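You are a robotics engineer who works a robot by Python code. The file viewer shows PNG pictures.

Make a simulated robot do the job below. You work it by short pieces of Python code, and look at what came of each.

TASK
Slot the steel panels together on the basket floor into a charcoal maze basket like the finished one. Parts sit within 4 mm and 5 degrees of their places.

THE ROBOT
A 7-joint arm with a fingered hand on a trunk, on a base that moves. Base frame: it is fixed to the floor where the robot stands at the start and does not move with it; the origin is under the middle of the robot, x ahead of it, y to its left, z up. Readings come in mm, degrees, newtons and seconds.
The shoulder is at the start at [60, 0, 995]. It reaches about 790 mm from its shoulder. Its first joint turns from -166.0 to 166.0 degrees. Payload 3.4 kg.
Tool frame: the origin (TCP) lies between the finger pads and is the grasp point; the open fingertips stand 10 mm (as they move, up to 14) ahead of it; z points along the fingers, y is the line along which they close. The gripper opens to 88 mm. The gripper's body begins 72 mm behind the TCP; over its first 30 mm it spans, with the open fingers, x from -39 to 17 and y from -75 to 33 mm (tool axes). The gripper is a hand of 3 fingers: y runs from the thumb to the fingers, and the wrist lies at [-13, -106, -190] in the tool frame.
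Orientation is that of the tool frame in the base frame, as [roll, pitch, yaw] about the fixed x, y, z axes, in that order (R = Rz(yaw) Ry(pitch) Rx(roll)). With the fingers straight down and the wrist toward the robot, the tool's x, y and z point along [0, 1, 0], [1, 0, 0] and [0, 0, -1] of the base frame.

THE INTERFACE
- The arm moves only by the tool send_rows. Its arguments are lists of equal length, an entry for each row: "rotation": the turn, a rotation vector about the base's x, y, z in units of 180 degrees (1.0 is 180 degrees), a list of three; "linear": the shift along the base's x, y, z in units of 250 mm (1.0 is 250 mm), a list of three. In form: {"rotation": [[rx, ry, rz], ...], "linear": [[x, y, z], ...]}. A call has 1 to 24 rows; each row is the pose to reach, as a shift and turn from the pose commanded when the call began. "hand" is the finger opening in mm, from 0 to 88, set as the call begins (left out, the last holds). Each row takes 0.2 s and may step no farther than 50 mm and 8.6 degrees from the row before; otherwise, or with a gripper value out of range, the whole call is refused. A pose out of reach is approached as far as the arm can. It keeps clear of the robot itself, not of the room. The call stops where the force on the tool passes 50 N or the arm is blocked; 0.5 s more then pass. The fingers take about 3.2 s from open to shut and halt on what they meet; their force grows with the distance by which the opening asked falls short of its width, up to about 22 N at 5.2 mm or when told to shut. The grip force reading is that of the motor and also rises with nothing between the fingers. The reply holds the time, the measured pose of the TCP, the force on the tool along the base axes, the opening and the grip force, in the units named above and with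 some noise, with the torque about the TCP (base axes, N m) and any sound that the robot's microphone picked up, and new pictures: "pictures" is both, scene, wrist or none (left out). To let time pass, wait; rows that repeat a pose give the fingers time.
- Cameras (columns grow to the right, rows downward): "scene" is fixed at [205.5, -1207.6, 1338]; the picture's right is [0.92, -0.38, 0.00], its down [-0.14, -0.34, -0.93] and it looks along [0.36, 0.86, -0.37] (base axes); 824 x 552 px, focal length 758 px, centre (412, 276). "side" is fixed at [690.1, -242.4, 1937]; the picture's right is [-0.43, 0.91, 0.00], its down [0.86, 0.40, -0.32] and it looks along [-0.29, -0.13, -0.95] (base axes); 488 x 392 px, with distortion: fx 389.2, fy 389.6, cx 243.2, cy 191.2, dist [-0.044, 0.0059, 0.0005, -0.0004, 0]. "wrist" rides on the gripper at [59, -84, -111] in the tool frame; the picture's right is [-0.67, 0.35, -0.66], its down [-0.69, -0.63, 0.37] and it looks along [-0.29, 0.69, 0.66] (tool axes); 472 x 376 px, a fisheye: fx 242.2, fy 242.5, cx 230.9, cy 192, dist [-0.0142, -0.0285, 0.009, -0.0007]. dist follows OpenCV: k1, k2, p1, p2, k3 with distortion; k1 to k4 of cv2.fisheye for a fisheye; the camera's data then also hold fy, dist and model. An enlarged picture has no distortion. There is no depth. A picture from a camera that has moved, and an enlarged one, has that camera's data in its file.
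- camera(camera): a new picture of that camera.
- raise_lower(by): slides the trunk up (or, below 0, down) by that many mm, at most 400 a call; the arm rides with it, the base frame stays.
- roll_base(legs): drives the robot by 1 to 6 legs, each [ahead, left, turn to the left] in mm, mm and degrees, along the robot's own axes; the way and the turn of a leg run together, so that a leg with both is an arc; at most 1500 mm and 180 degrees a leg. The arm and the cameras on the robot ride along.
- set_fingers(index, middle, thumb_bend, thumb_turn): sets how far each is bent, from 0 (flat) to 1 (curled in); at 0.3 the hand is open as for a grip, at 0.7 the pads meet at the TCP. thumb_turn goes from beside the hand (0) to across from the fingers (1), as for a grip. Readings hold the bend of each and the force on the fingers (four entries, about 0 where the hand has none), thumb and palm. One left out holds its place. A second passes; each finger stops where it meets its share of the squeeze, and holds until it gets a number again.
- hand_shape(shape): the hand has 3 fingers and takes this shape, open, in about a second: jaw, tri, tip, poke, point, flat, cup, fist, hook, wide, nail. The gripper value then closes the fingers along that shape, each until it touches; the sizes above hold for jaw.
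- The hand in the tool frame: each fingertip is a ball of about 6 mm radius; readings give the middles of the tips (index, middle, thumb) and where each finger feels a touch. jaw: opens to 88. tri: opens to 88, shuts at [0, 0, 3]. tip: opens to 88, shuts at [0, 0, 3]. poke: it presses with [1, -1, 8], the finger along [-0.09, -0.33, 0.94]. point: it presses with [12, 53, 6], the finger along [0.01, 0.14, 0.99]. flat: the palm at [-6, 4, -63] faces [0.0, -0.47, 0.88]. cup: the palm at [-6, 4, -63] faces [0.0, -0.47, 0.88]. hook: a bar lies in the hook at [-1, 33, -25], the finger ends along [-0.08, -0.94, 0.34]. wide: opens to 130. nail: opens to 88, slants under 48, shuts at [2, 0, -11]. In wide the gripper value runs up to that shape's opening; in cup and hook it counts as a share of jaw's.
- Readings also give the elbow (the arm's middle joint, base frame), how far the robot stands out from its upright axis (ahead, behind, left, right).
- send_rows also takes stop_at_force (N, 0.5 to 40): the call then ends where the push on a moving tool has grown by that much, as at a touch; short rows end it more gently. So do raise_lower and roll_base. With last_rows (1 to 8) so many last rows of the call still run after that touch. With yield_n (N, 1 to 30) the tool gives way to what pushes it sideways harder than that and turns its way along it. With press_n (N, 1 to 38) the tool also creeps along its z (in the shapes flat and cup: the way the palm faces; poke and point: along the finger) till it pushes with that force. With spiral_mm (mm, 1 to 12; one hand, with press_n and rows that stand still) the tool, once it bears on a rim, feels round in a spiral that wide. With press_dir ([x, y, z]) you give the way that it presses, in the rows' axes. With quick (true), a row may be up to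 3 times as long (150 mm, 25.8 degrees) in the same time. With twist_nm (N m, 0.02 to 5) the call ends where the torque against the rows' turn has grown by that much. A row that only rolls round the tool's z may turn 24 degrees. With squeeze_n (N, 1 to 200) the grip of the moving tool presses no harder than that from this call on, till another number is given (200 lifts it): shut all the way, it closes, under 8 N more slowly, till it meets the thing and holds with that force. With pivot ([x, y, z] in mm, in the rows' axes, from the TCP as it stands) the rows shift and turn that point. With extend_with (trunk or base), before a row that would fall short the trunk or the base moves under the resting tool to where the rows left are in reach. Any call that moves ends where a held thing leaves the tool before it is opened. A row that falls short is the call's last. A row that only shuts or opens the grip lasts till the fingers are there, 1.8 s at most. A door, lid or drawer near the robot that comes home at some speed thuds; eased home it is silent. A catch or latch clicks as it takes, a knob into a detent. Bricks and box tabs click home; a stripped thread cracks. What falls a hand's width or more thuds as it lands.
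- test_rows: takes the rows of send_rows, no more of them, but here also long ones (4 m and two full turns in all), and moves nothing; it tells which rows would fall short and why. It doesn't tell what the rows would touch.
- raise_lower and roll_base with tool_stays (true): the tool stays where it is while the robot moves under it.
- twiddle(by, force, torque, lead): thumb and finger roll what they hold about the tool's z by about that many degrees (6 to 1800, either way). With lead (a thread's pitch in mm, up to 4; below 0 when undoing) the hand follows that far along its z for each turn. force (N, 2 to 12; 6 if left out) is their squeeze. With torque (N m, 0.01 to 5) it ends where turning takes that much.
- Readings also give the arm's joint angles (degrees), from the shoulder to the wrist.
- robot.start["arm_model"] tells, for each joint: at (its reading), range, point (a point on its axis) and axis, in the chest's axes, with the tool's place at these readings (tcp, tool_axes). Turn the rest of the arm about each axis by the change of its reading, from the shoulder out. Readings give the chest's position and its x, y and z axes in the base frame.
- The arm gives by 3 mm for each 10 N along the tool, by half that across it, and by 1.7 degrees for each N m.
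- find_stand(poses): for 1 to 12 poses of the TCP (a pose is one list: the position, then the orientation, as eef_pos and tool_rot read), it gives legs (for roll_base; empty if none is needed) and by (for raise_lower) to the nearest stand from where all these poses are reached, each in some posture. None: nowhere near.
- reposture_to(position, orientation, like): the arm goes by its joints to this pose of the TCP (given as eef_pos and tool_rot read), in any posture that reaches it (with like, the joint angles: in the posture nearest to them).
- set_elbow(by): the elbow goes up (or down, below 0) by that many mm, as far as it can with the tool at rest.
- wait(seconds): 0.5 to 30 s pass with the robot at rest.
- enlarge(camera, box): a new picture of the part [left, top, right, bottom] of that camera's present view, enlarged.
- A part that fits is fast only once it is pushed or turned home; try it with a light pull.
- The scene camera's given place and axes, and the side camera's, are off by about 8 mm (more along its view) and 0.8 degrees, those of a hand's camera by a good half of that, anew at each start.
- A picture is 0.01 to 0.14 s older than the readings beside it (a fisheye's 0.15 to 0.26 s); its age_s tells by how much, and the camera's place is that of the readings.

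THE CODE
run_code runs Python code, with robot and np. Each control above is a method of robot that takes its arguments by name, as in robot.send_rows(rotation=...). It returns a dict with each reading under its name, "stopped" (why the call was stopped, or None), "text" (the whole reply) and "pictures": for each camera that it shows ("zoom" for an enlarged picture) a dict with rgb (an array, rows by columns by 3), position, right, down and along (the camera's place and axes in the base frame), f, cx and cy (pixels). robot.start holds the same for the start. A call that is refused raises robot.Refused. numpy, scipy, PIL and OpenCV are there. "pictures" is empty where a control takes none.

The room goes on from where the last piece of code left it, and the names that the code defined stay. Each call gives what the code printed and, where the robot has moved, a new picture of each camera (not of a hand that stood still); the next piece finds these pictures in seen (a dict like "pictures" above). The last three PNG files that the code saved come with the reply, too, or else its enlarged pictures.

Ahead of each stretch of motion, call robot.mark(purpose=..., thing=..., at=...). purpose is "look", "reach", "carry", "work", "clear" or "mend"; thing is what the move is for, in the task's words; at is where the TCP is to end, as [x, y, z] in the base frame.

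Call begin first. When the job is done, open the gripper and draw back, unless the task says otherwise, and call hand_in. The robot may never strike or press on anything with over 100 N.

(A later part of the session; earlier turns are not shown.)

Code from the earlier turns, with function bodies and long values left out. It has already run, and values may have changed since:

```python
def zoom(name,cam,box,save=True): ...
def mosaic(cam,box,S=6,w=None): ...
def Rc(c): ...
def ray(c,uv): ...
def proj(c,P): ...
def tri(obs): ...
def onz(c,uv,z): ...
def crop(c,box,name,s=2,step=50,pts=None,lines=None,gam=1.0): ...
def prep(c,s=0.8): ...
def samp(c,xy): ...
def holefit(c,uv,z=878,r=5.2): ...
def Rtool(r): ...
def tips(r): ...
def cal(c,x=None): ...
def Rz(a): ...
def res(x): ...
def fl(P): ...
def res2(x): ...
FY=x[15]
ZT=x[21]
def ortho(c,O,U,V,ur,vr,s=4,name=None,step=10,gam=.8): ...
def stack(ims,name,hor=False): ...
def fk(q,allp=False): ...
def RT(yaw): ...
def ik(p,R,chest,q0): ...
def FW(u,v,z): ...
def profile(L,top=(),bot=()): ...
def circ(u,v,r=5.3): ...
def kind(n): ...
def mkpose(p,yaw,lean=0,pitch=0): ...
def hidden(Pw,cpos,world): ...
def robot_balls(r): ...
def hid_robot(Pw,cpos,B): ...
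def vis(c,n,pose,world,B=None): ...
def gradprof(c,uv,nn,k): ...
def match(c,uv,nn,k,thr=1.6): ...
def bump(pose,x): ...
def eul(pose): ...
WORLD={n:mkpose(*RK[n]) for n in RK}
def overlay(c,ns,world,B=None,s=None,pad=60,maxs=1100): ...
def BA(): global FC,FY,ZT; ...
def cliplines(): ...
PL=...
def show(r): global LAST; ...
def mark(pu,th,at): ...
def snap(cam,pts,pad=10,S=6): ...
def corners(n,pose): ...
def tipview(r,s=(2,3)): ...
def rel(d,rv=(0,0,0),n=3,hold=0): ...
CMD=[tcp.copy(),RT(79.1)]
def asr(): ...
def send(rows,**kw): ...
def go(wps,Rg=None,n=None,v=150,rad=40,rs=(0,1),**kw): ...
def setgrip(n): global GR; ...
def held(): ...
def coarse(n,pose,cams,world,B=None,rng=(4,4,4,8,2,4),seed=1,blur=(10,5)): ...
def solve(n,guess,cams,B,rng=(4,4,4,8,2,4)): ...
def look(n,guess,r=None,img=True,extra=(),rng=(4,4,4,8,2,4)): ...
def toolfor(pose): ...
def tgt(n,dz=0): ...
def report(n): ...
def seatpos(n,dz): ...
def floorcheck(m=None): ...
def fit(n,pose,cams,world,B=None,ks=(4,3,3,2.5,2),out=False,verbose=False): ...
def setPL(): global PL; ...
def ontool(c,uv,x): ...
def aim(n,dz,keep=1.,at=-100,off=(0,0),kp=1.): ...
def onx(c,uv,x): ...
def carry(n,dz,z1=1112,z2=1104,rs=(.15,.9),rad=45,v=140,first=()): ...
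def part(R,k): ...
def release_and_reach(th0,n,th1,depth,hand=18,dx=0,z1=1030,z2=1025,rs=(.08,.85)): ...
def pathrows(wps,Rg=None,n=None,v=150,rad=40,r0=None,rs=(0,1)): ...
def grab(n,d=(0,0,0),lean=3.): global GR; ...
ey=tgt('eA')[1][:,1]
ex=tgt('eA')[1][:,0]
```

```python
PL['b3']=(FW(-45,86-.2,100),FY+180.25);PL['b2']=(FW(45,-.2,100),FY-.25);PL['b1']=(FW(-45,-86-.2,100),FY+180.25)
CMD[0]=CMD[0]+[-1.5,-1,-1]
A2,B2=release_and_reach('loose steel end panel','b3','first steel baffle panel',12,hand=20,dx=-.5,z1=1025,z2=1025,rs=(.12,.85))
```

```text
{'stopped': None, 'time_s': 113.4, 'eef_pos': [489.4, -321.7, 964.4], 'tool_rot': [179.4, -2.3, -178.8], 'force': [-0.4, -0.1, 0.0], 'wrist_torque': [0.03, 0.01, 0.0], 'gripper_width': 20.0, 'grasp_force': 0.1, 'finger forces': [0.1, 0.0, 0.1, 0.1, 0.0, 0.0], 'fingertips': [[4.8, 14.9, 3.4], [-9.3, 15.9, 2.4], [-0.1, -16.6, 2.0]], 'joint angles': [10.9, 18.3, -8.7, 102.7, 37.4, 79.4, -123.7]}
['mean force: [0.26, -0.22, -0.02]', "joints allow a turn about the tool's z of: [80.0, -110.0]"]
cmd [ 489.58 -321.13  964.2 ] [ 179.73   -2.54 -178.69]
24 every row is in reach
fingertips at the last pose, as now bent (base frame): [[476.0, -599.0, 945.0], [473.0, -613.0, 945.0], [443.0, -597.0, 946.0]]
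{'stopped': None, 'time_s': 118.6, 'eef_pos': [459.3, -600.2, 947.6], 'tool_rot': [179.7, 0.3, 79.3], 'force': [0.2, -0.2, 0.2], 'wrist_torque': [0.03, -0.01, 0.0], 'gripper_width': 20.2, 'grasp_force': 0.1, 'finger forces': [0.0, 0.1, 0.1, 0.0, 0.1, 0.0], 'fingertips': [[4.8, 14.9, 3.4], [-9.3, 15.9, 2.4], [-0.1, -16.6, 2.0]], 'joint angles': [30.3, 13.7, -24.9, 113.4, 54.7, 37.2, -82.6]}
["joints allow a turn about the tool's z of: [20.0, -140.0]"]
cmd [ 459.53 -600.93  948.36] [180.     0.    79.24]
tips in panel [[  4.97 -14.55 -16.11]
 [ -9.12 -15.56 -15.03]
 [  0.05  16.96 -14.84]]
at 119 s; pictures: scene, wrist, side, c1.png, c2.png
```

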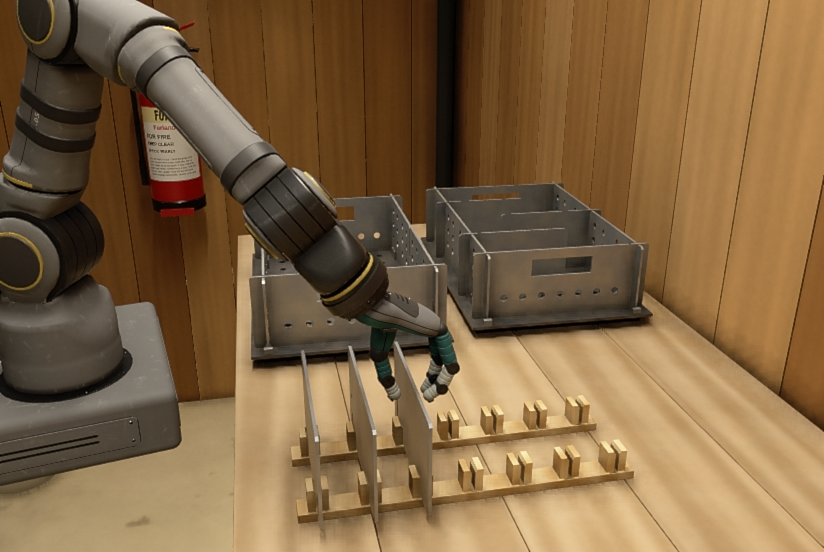

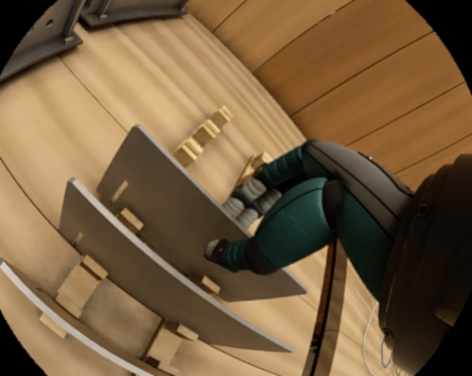

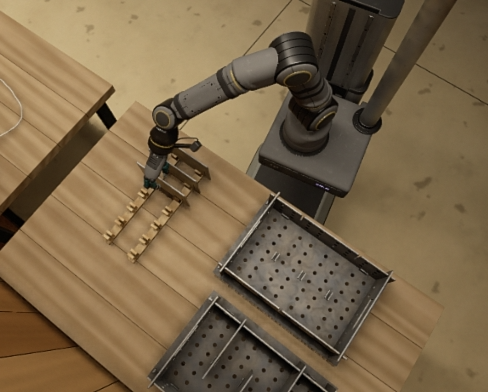

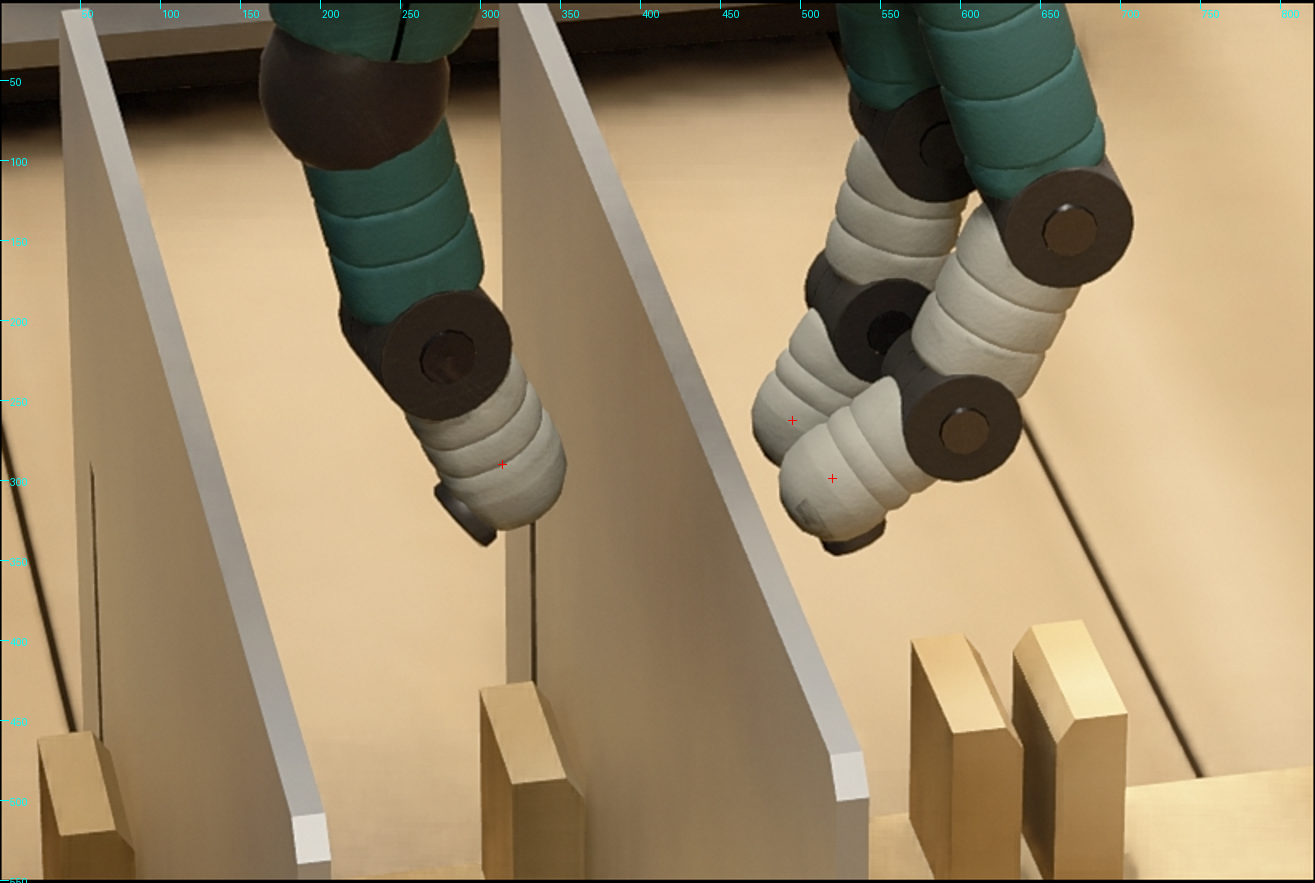

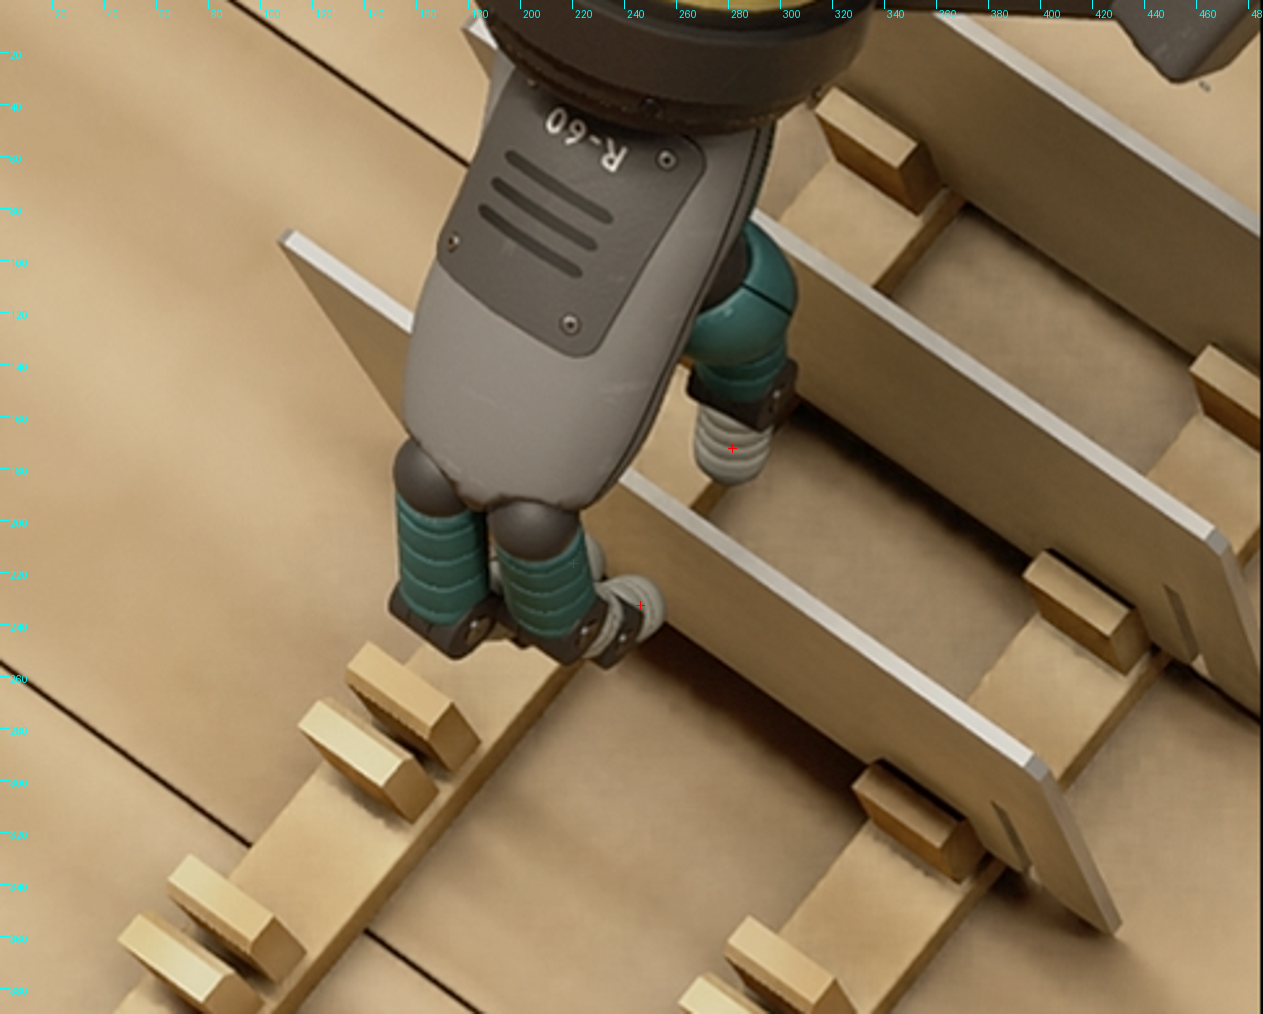

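```python
def pick(n,th):
    ok=grab(n)
    if not ok: return False
    mark('carry',th,PL[n][0]+[0,0,-12])
    r=go([CMD[0]+[0,0,40]],n=7);look(n,held(),img=False);setgrip(n)
    return abs(WORLD[n][0][2]-ZT-40)<4 and abs(eul(WORLD[n])[1])<3
if pick('b3','first steel baffle panel'):
    C=carry('b3',109,z1=1103,z2=1096,rs=(.17,.99),rad=35,v=120)
```

```text
{'stopped': None, 'time_s': 120.0, 'eef_pos': [459.4, -600.1, 947.1], 'tool_rot': [179.7, 0.3, 79.3], 'force': [-0.3, -1.5, 0.0], 'wrist_torque': [-0.02, -0.01, -0.02], 'gripper_width': 0.1, 'grasp_force': 22.1, 'finger forces': [13.3, 5.3, 0.0, 0.1, 18.3, 0.1], 'fingertips': [[4.8, 2.2, 3.6], [-8.9, 3.9, 3.1], [0.3, -5.9, 2.5]], 'joint angles': [30.3, 13.8, -24.9, 113.5, 54.7, 37.2, -82.7]}
['mean force: [0.07, -0.25, 0.05]', 'touch: [[4.8, -0.9, 4.0], [-8.2, -0.3, 2.9], [-0.2, -3.3, 1.3]]', "joints allow a turn about the tool's z of: [20.0, -140.0]"]
cmd [ 459.53 -600.93  948.36] [180.     0.    79.24]
b3 [ 457.69 -600.05  960.33] [-1.16  0.03 79.23] ([(180, 215), (194, 199)], 0.18, array([-0.2 , -0.02, -0.02,  0.23]))
{'stopped': None, 'time_s': 121.8, 'eef_pos': [459.9, -599.3, 988.6], 'tool_rot': [179.7, 0.3, 79.3], 'force': [0.1, 0.4, -3.5], 'wrist_torque': [0.03, 0.0, -0.02], 'gripper_width': 0.1, 'grasp_force': 22.4, 'finger forces': [14.0, 6.1, 0.0, 0.1, 19.9, 0.0], 'fingertips': [[4.8, 2.2, 3.6], [-8.9, 3.9, 3.1], [0.7, -6.6, 1.8]], 'joint angles': [28.3, 9.7, -26.7, 110.1, 46.2, 41.3, -73.3]}
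['touch: [[5.2, 0.3, 3.0], [-9.3, -0.6, 2.4], [0.6, -3.0, 1.7]]', "joints allow a turn about the tool's z of: [20.0, -110.0]"]
cmd [ 459.53 -600.93  988.36] [180.     0.    79.24]
b3 [ 458.76 -601.19 1000.62] [ 2.75 -0.89 80.2 ] ([(230, 231), (196, 199)], 0.21, array([-0.17, -0.04,  0.21,  0.34]))
24 every row is in reach
fingertips at the last pose, as now bent (base frame): [[495.0, -49.0, 1062.0], [509.0, -51.0, 1063.0], [498.0, -60.0, 1064.0]]
every row is in reach
fingertips at the last pose, as now bent (base frame): [[495.0, -49.0, 950.0], [509.0, -51.0, 951.0], [498.0, -60.0, 952.0]]
{'stopped': None, 'time_s': 127.9, 'eef_pos': [498.4, -53.9, 1066.3], 'tool_rot': [179.5, 0.4, 167.5], 'force': [-0.5, -0.1, -4.3], 'wrist_torque': [-0.02, -0.02, 0.0], 'gripper_width': 0.1, 'grasp_force': 21.8, 'finger forces': [14.1, 6.0, 0.1, 0.0, 20.0, 0.0], 'fingertips': [[4.8, 2.2, 3.6], [-8.9, 3.9, 3.1], [0.6, -5.4, 2.9]], 'joint angles': [-15.5, 8.1, 6.8, 96.2, 34.9, 57.6, -69.8]}
['touch: [[5.3, 0.5, 2.6], [-9.1, -0.3, 3.4], [0.8, -2.7, 1.0]]', "joints allow a turn about the tool's z of: [170.0, -80.0]"]
cmd [ 499.7   -53.71 1065.96] [180.     0.   167.53]
b3 [ 498.88  -55.08 1078.63] [  3.37  -0.52 168.2 ] ([(250, 253), (145, 150)], 0.14, array([ 0.47,  0.27,  0.56, -0.34]))
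 rel (lean,pitch,yaw) [ 3.37 -0.52 -0.3 ] top [ -0.64  -4.02 109.28]
  bottom at -45 [  0.3    2.09 109.05]
  bottom at 67 [  0.3    1.51 110.07]
at 128 s; pictures: scene, wrist, side, c1.png
```

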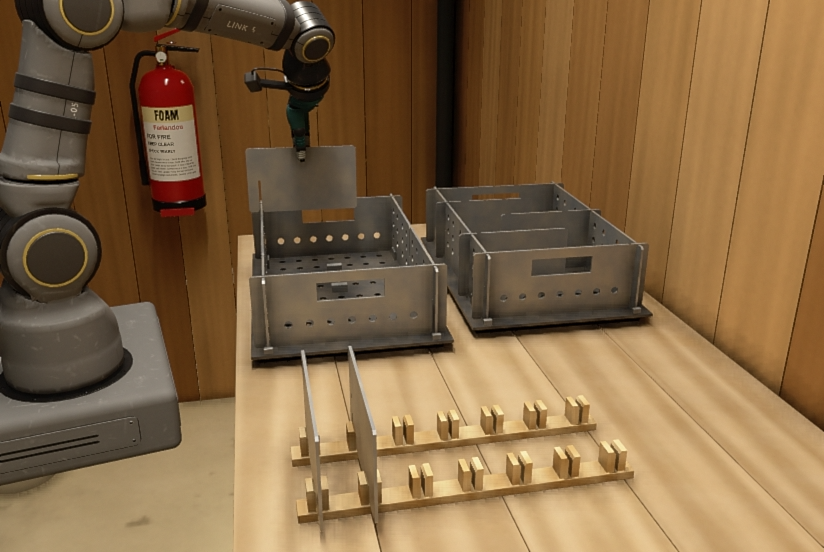

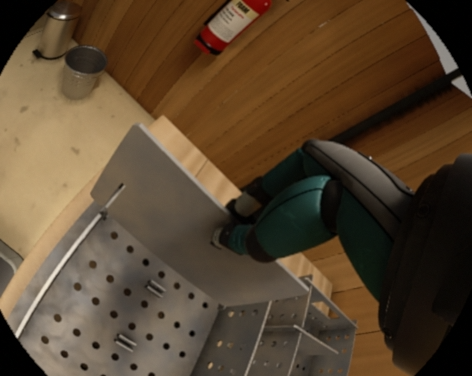

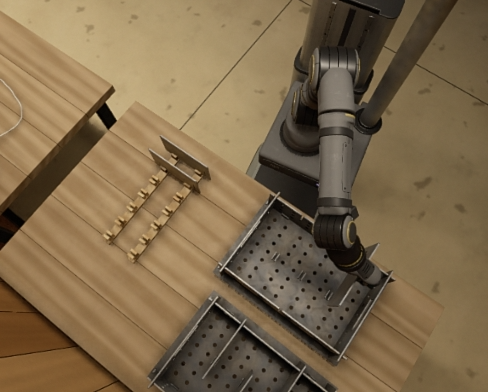

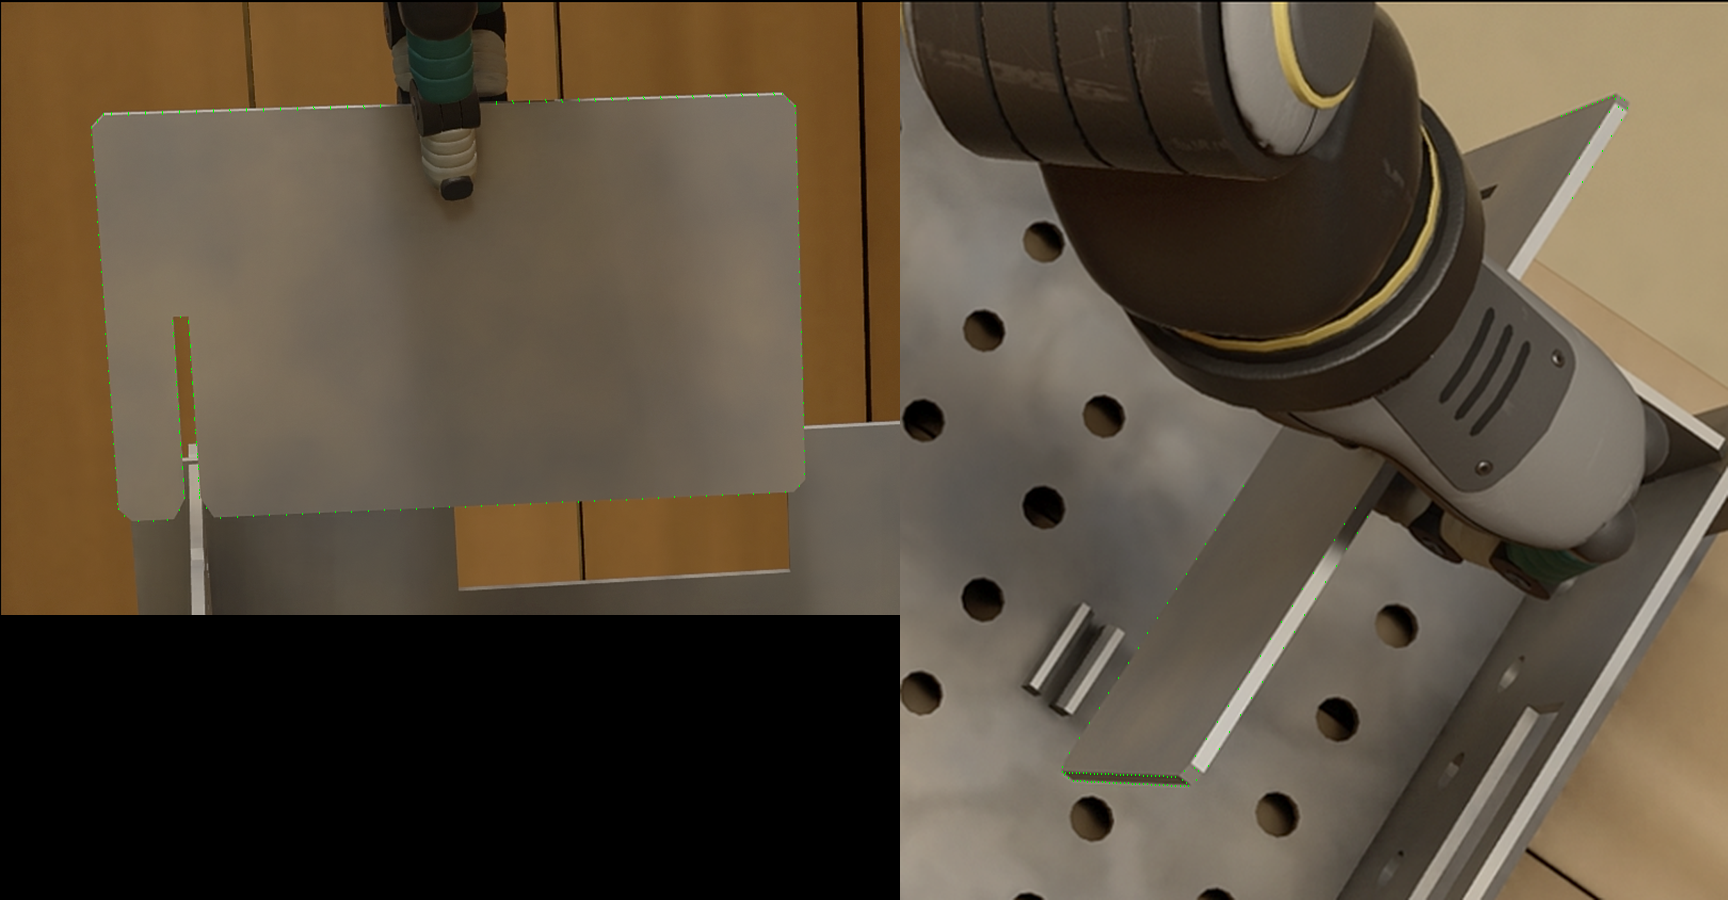

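```python
def mid(n):
    p,R=WORLD[n];tp,tR=tgt(n);v=np.array([67,0,-50]);o=(p+R@v-tp)@tR-v;print('  slot end',o);return o
setgrip('b3');p1,R=aim('b3',99,off=(0,1.5));p2,_=aim('b3',58,at=-50,off=(-.2,0))
r=go([p1,p2],None,n=12,rad=4,stop_at_force=4.5);C=look('b3',held(),rng=(3,3,4,4,3,6));report('b3');o=mid('b3')
if not r['stopped'] and abs(o[1])<1.8 and abs(o[0])<1.5:
    ey=tgt('b3')[1][:,1];ex=tgt('b3')[1][:,0];setgrip('b3')
    r=go([CMD[0]+[0,0,-13]-o[1]*ey,seatpos('b3',21)-1.2*ey],None,n=10,rad=5,stop_at_force=5.5);C=look('b3',tgt('b3',21),rng=(3,3,4,4,3,4));report('b3');o=mid('b3')
```

```text
{'stopped': None, 'time_s': 130.9, 'eef_pos': [499.1, -56.3, 1015.6], 'tool_rot': [179.5, 0.4, 167.5], 'force': [0.2, -0.7, -4.2], 'wrist_torque': [0.03, -0.01, 0.01], 'gripper_width': 0.1, 'grasp_force': 21.9, 'finger forces': [14.1, 5.9, 0.0, 0.0, 20.0, 0.1], 'fingertips': [[4.8, 2.2, 3.6], [-8.9, 3.9, 3.1], [0.6, -5.4, 2.9]], 'joint angles': [-14.8, 10.3, 7.5, 103.0, 38.5, 50.4, -76.5]}
['touch: [[5.4, 0.0, 3.1], [-9.0, 0.0, 2.5], [1.4, -2.9, 1.7]]', "joints allow a turn about the tool's z of: [40.0, -90.0]"]
cmd [ 499.49  -54.77 1014.59] [180.     0.   167.53]
b3 [ 498.82  -56.7  1027.59] [  3.24  -0.64 168.22] ([(225, 236), (154, 159)], 0.15, array([ 0.2 ,  0.37,  0.37, -0.13]))
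 rel (lean,pitch,yaw) [ 3.24 -0.64 -0.27] top [-0.91 -2.42 58.25]
  bottom at -45 [ 0.25  3.43 57.9 ]
  bottom at 67 [ 0.24  2.91 59.17]
  slot end [-0.34  0.09 59.08]
{'stopped': None, 'time_s': 133.3, 'eef_pos': [498.6, -55.9, 977.7], 'tool_rot': [179.5, 0.4, 167.6], 'force': [1.2, -0.9, -0.9], 'wrist_torque': [0.0, 0.01, 0.04], 'gripper_width': 0.1, 'grasp_force': 22.1, 'finger forces': [14.5, 6.6, 0.0, 0.0, 21.2, 0.1], 'fingertips': [[4.8, 2.2, 3.6], [-8.9, 3.9, 3.1], [0.6, -5.4, 2.9]], 'joint angles': [-14.0, 13.1, 8.3, 106.7, 41.6, 45.3, -82.0]}
['touch: [[5.2, 0.3, 4.3], [-9.3, 1.1, 3.7], [0.9, -2.6, 2.0]]', "joints allow a turn about the tool's z of: [30.0, -110.0]"]
cmd [498.71 -54.93 977.49] [180.     0.   167.53]
b3 [499.32 -57.43 991.  ] [  2.13  -1.27 168.91] ([(218, 244), (149, 150)], 0.13, array([ 0.09,  0.33,  0.18, -0.15]))
 rel (lean,pitch,yaw) [ 2.13 -1.27  0.42] top [-1.54 -1.8  21.65]
  bottom at -45 [ 0.66  1.6  20.75]
  bottom at 67 [ 0.63  2.41 23.23]
  slot end [-0.46  0.55 23.18]
at 133 s; pictures: scene, wrist, side, c1.png
```

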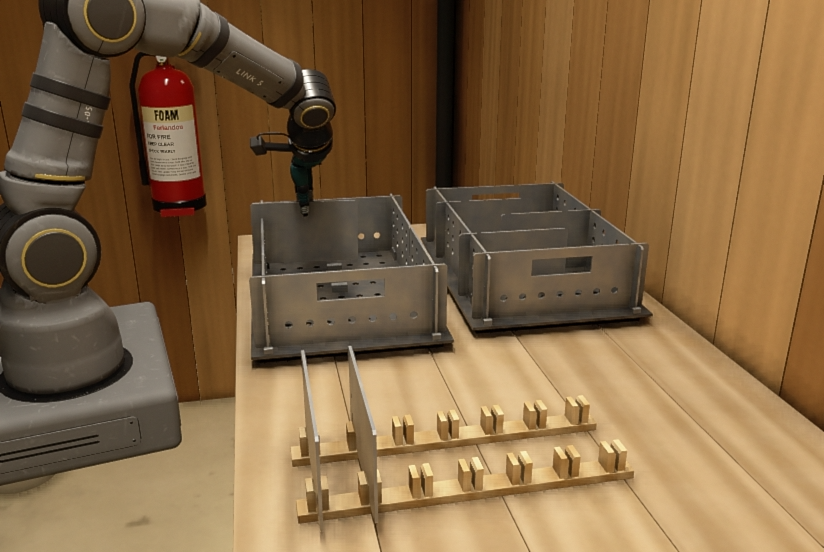

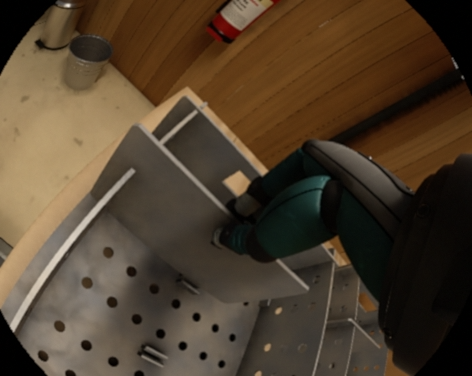

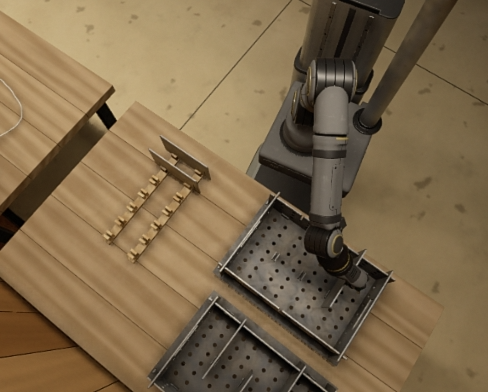

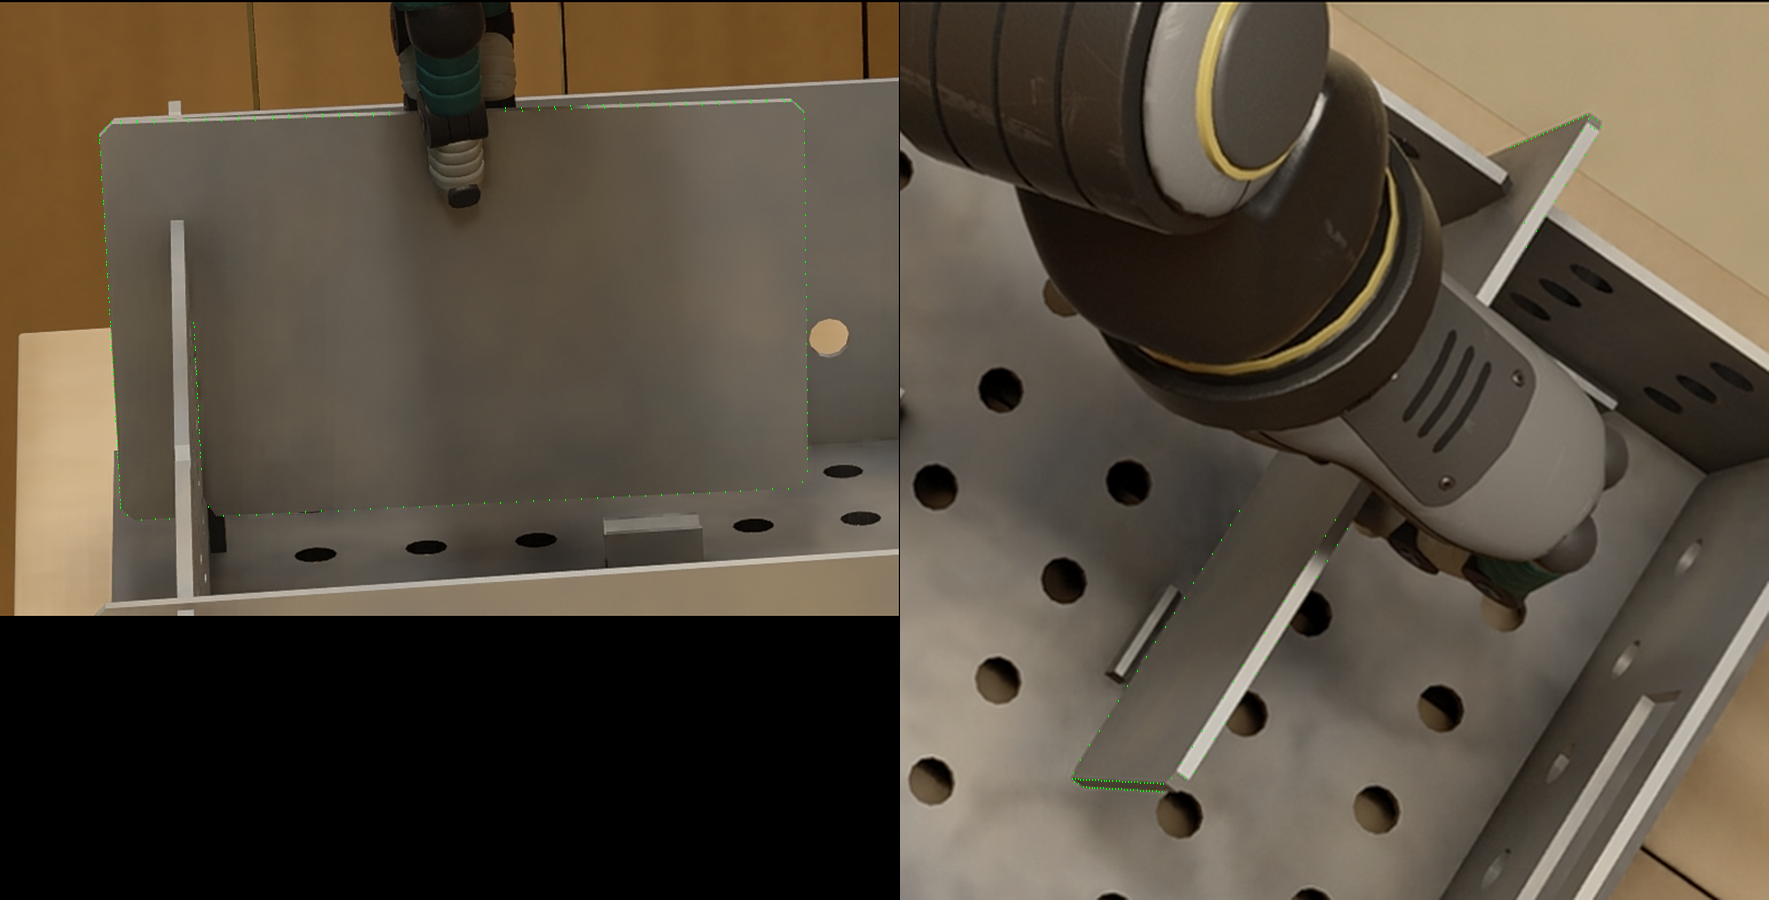

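```python
setgrip('b3')
r=go([CMD[0]+1.5*ex-.3*ey+[0,0,-1.5],CMD[0]+1.4*ex-.2*ey+[0,0,-9],seatpos('b3',-1)+.2*ex-.3*ey],None,n=10,rad=2,stop_at_force=6);C=look('b3',tgt('b3',0),rng=(3,3,8,4,3,4));report('b3');o=mid('b3')
```

```text
{'stopped': None, 'time_s': 135.7, 'eef_pos': [498.1, -55.1, 956.8], 'tool_rot': [179.5, 0.4, 167.6], 'force': [0.1, -2.0, 1.5], 'wrist_torque': [0.04, 0.02, 0.02], 'gripper_width': 0.1, 'grasp_force': 21.9, 'finger forces': [14.2, 6.3, 0.0, 0.0, 23.0, 0.1], 'fingertips': [[4.8, 2.2, 3.6], [-8.9, 3.9, 3.1], [0.6, -5.4, 2.9]], 'joint angles': [-13.6, 15.0, 9.0, 108.6, 43.7, 42.3, -85.2]}
['touch: [[5.0, -0.2, 3.6], [-8.7, -0.6, 3.1], [0.6, -2.7, 1.8]]', "joints allow a turn about the tool's z of: [30.0, -120.0]"]
cmd [497.2  -55.53 954.91] [180.     0.   167.53]
b3 [497.52 -57.52 969.78] [  1.07  -0.25 169.31] ([(164, 180), (147, 154)], 0.14, array([ 0.21,  0.1 ,  0.16, -0.34]))
 rel (lean,pitch,yaw) [ 1.07 -0.25  0.82] top [ 0.2  -1.35  0.44]
  bottom at -45 [ 0.61 -0.12  0.26]
  bottom at 67 [0.6  1.49 0.74]
  slot end [0.39 0.55 0.73]
at 136 s; pictures: scene, wrist, side, c1.png
```

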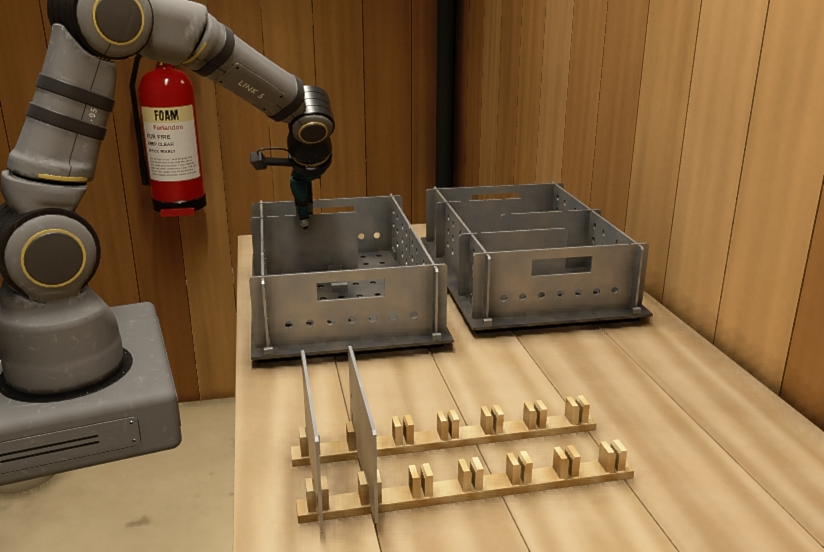

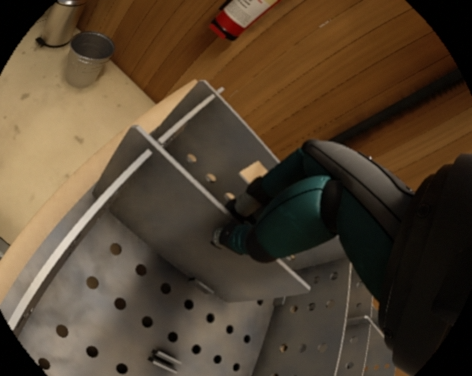

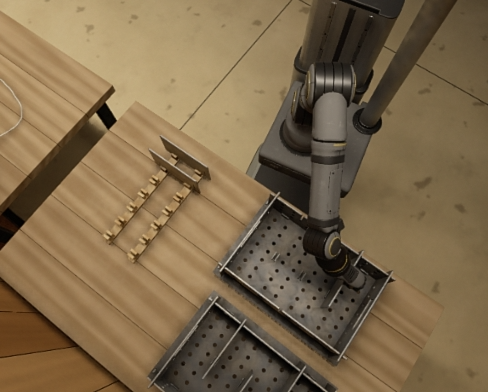

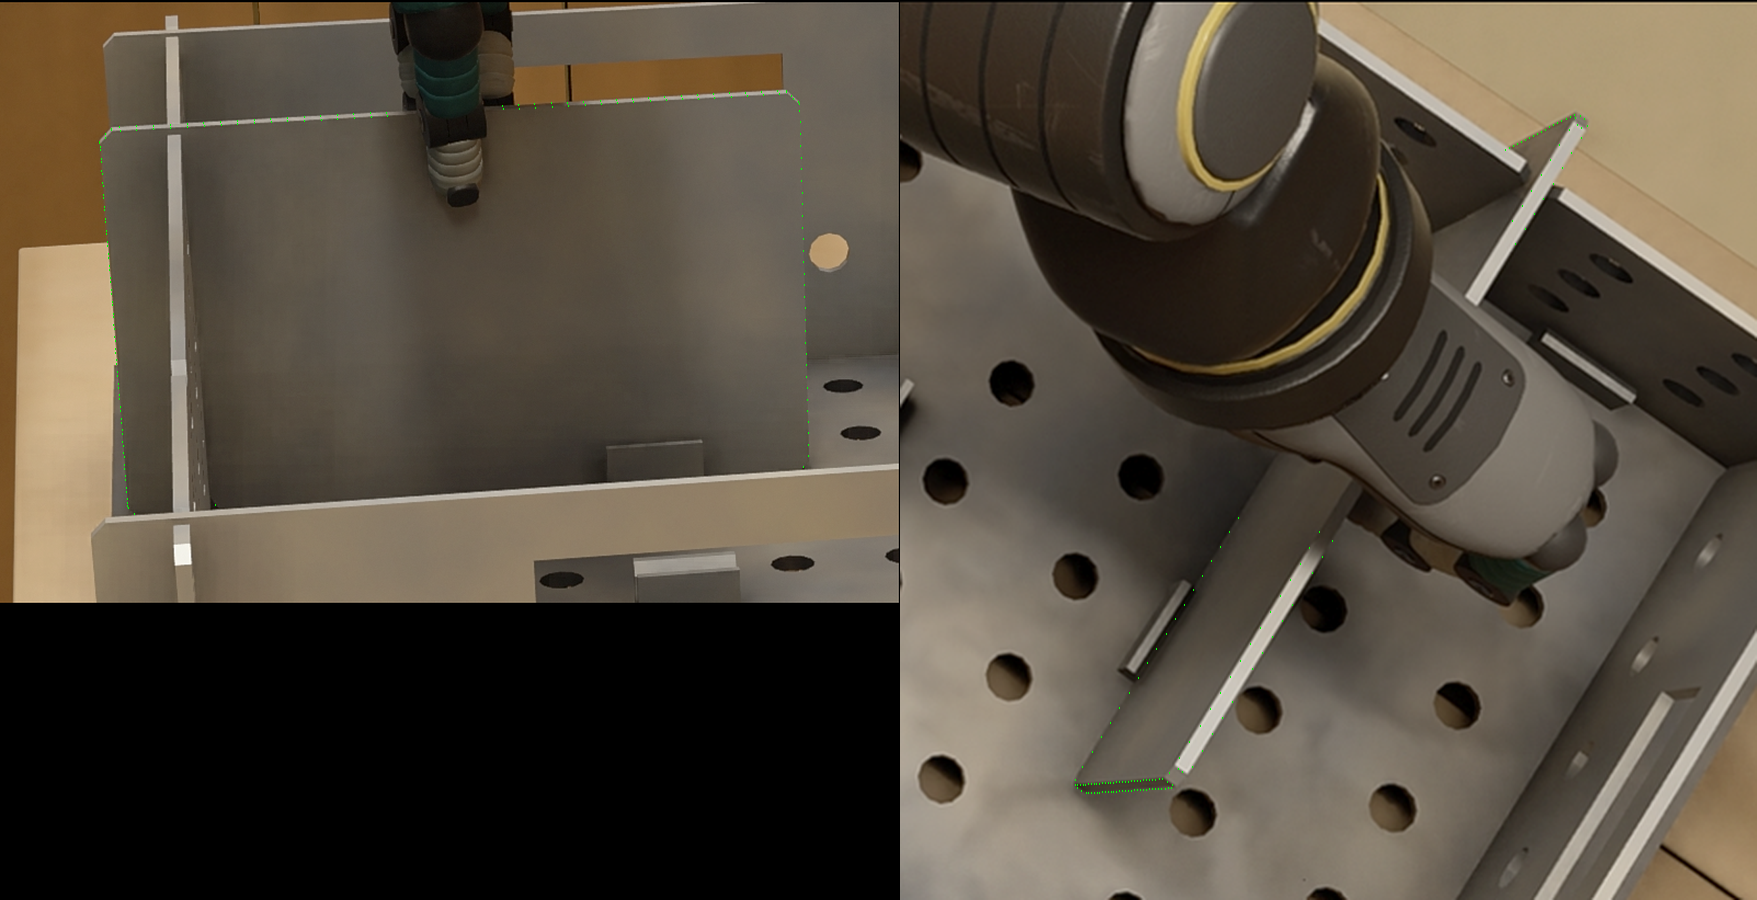

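```python
A2,B2=release_and_reach('first steel baffle panel','b2','second steel baffle panel',12,hand=20,dx=-.8,z1=1025,z2=1025,rs=(.08,.85))
for n in('b3',):look(n,WORLD[n],img=False);report(n)
p=PL['b2'][0]+[0,0,-12]
for end in([p+[0,0,109]],[p]):
    print(robot.test_rows(**pathrows([np.r_[CMD[0][:2],1100],np.r_[p[:2],1092]]+end,RT(PL['b2'][1]-1),r0=asr(),rs=(.2,.88),rad=35))['text'])
```

```text
{'stopped': None, 'time_s': 137.9, 'eef_pos': [498.5, -54.8, 957.3], 'tool_rot': [179.7, 0.3, 167.4], 'force': [0.1, -0.5, -0.2], 'wrist_torque': [0.0, -0.02, 0.02], 'gripper_width': 18.5, 'grasp_force': 0.0, 'finger forces': [0.0, 0.0, 0.0, 0.0, 0.0, 0.1], 'fingertips': [[4.6, 16.1, 4.0], [-9.1, 16.0, 3.2], [1.2, -17.4, 3.5]], 'joint angles': [-13.6, 15.0, 8.9, 108.4, 43.5, 42.4, -85.0]}
['mean force: [-0.25, -0.55, -0.7]', "joints allow a turn about the tool's z of: [30.0, -120.0]"]
cmd [497.2  -55.53 954.91] [180.     0.   167.53]
24 every row is in reach
fingertips at the last pose, as now bent (base frame): [[427.0, -590.0, 944.0], [424.0, -604.0, 945.0], [394.0, -588.0, 945.0]]
{'stopped': None, 'time_s': 143.9, 'eef_pos': [409.2, -591.5, 948.4], 'tool_rot': [179.7, 0.3, 79.2], 'force': [0.3, -1.1, 0.3], 'wrist_torque': [0.02, -0.02, 0.0], 'gripper_width': 18.8, 'grasp_force': 0.1, 'finger forces': [0.1, 0.0, 0.0, 0.0, 0.0, 0.0], 'fingertips': [[4.6, 16.1, 4.0], [-9.1, 16.0, 3.2], [1.2, -17.4, 3.5]], 'joint angles': [28.1, 6.8, -32.2, 122.0, 54.4, 38.4, -88.6]}
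["joints allow a turn about the tool's z of: [20.0, -160.0]"]
cmd [ 410.39 -591.89  948.36] [-180.      0.     79.24]
tips in panel [[  3.93 -14.88 -15.9 ]
 [ -9.77 -14.77 -15.03]
 [  0.55  18.62 -15.56]]
b3 [497.18 -57.65 969.38] [  0.99   0.05 169.24] ([(60, 70), (213, 222)], 0.14, array([ 0.18,  0.1 ,  0.17, -0.19]))
 rel (lean,pitch,yaw) [0.99 0.05 0.75] top [ 0.51 -1.16  0.04]
  bottom at -45 [ 0.41 -0.02  0.09]
  bottom at 67 [ 0.4   1.44 -0.  ]
every row is in reach
fingertips at the last pose, as now bent (base frame): [[569.0, -178.0, 1062.0], [555.0, -175.0, 1063.0], [573.0, -145.0, 1063.0]]
every row is in reach
fingertips at the last pose, as now bent (base frame): [[569.0, -178.0, 953.0], [555.0, -175.0, 954.0], [573.0, -145.0, 954.0]]
at 144 s; pictures: scene, wrist, side, c1.png, c2.png
```

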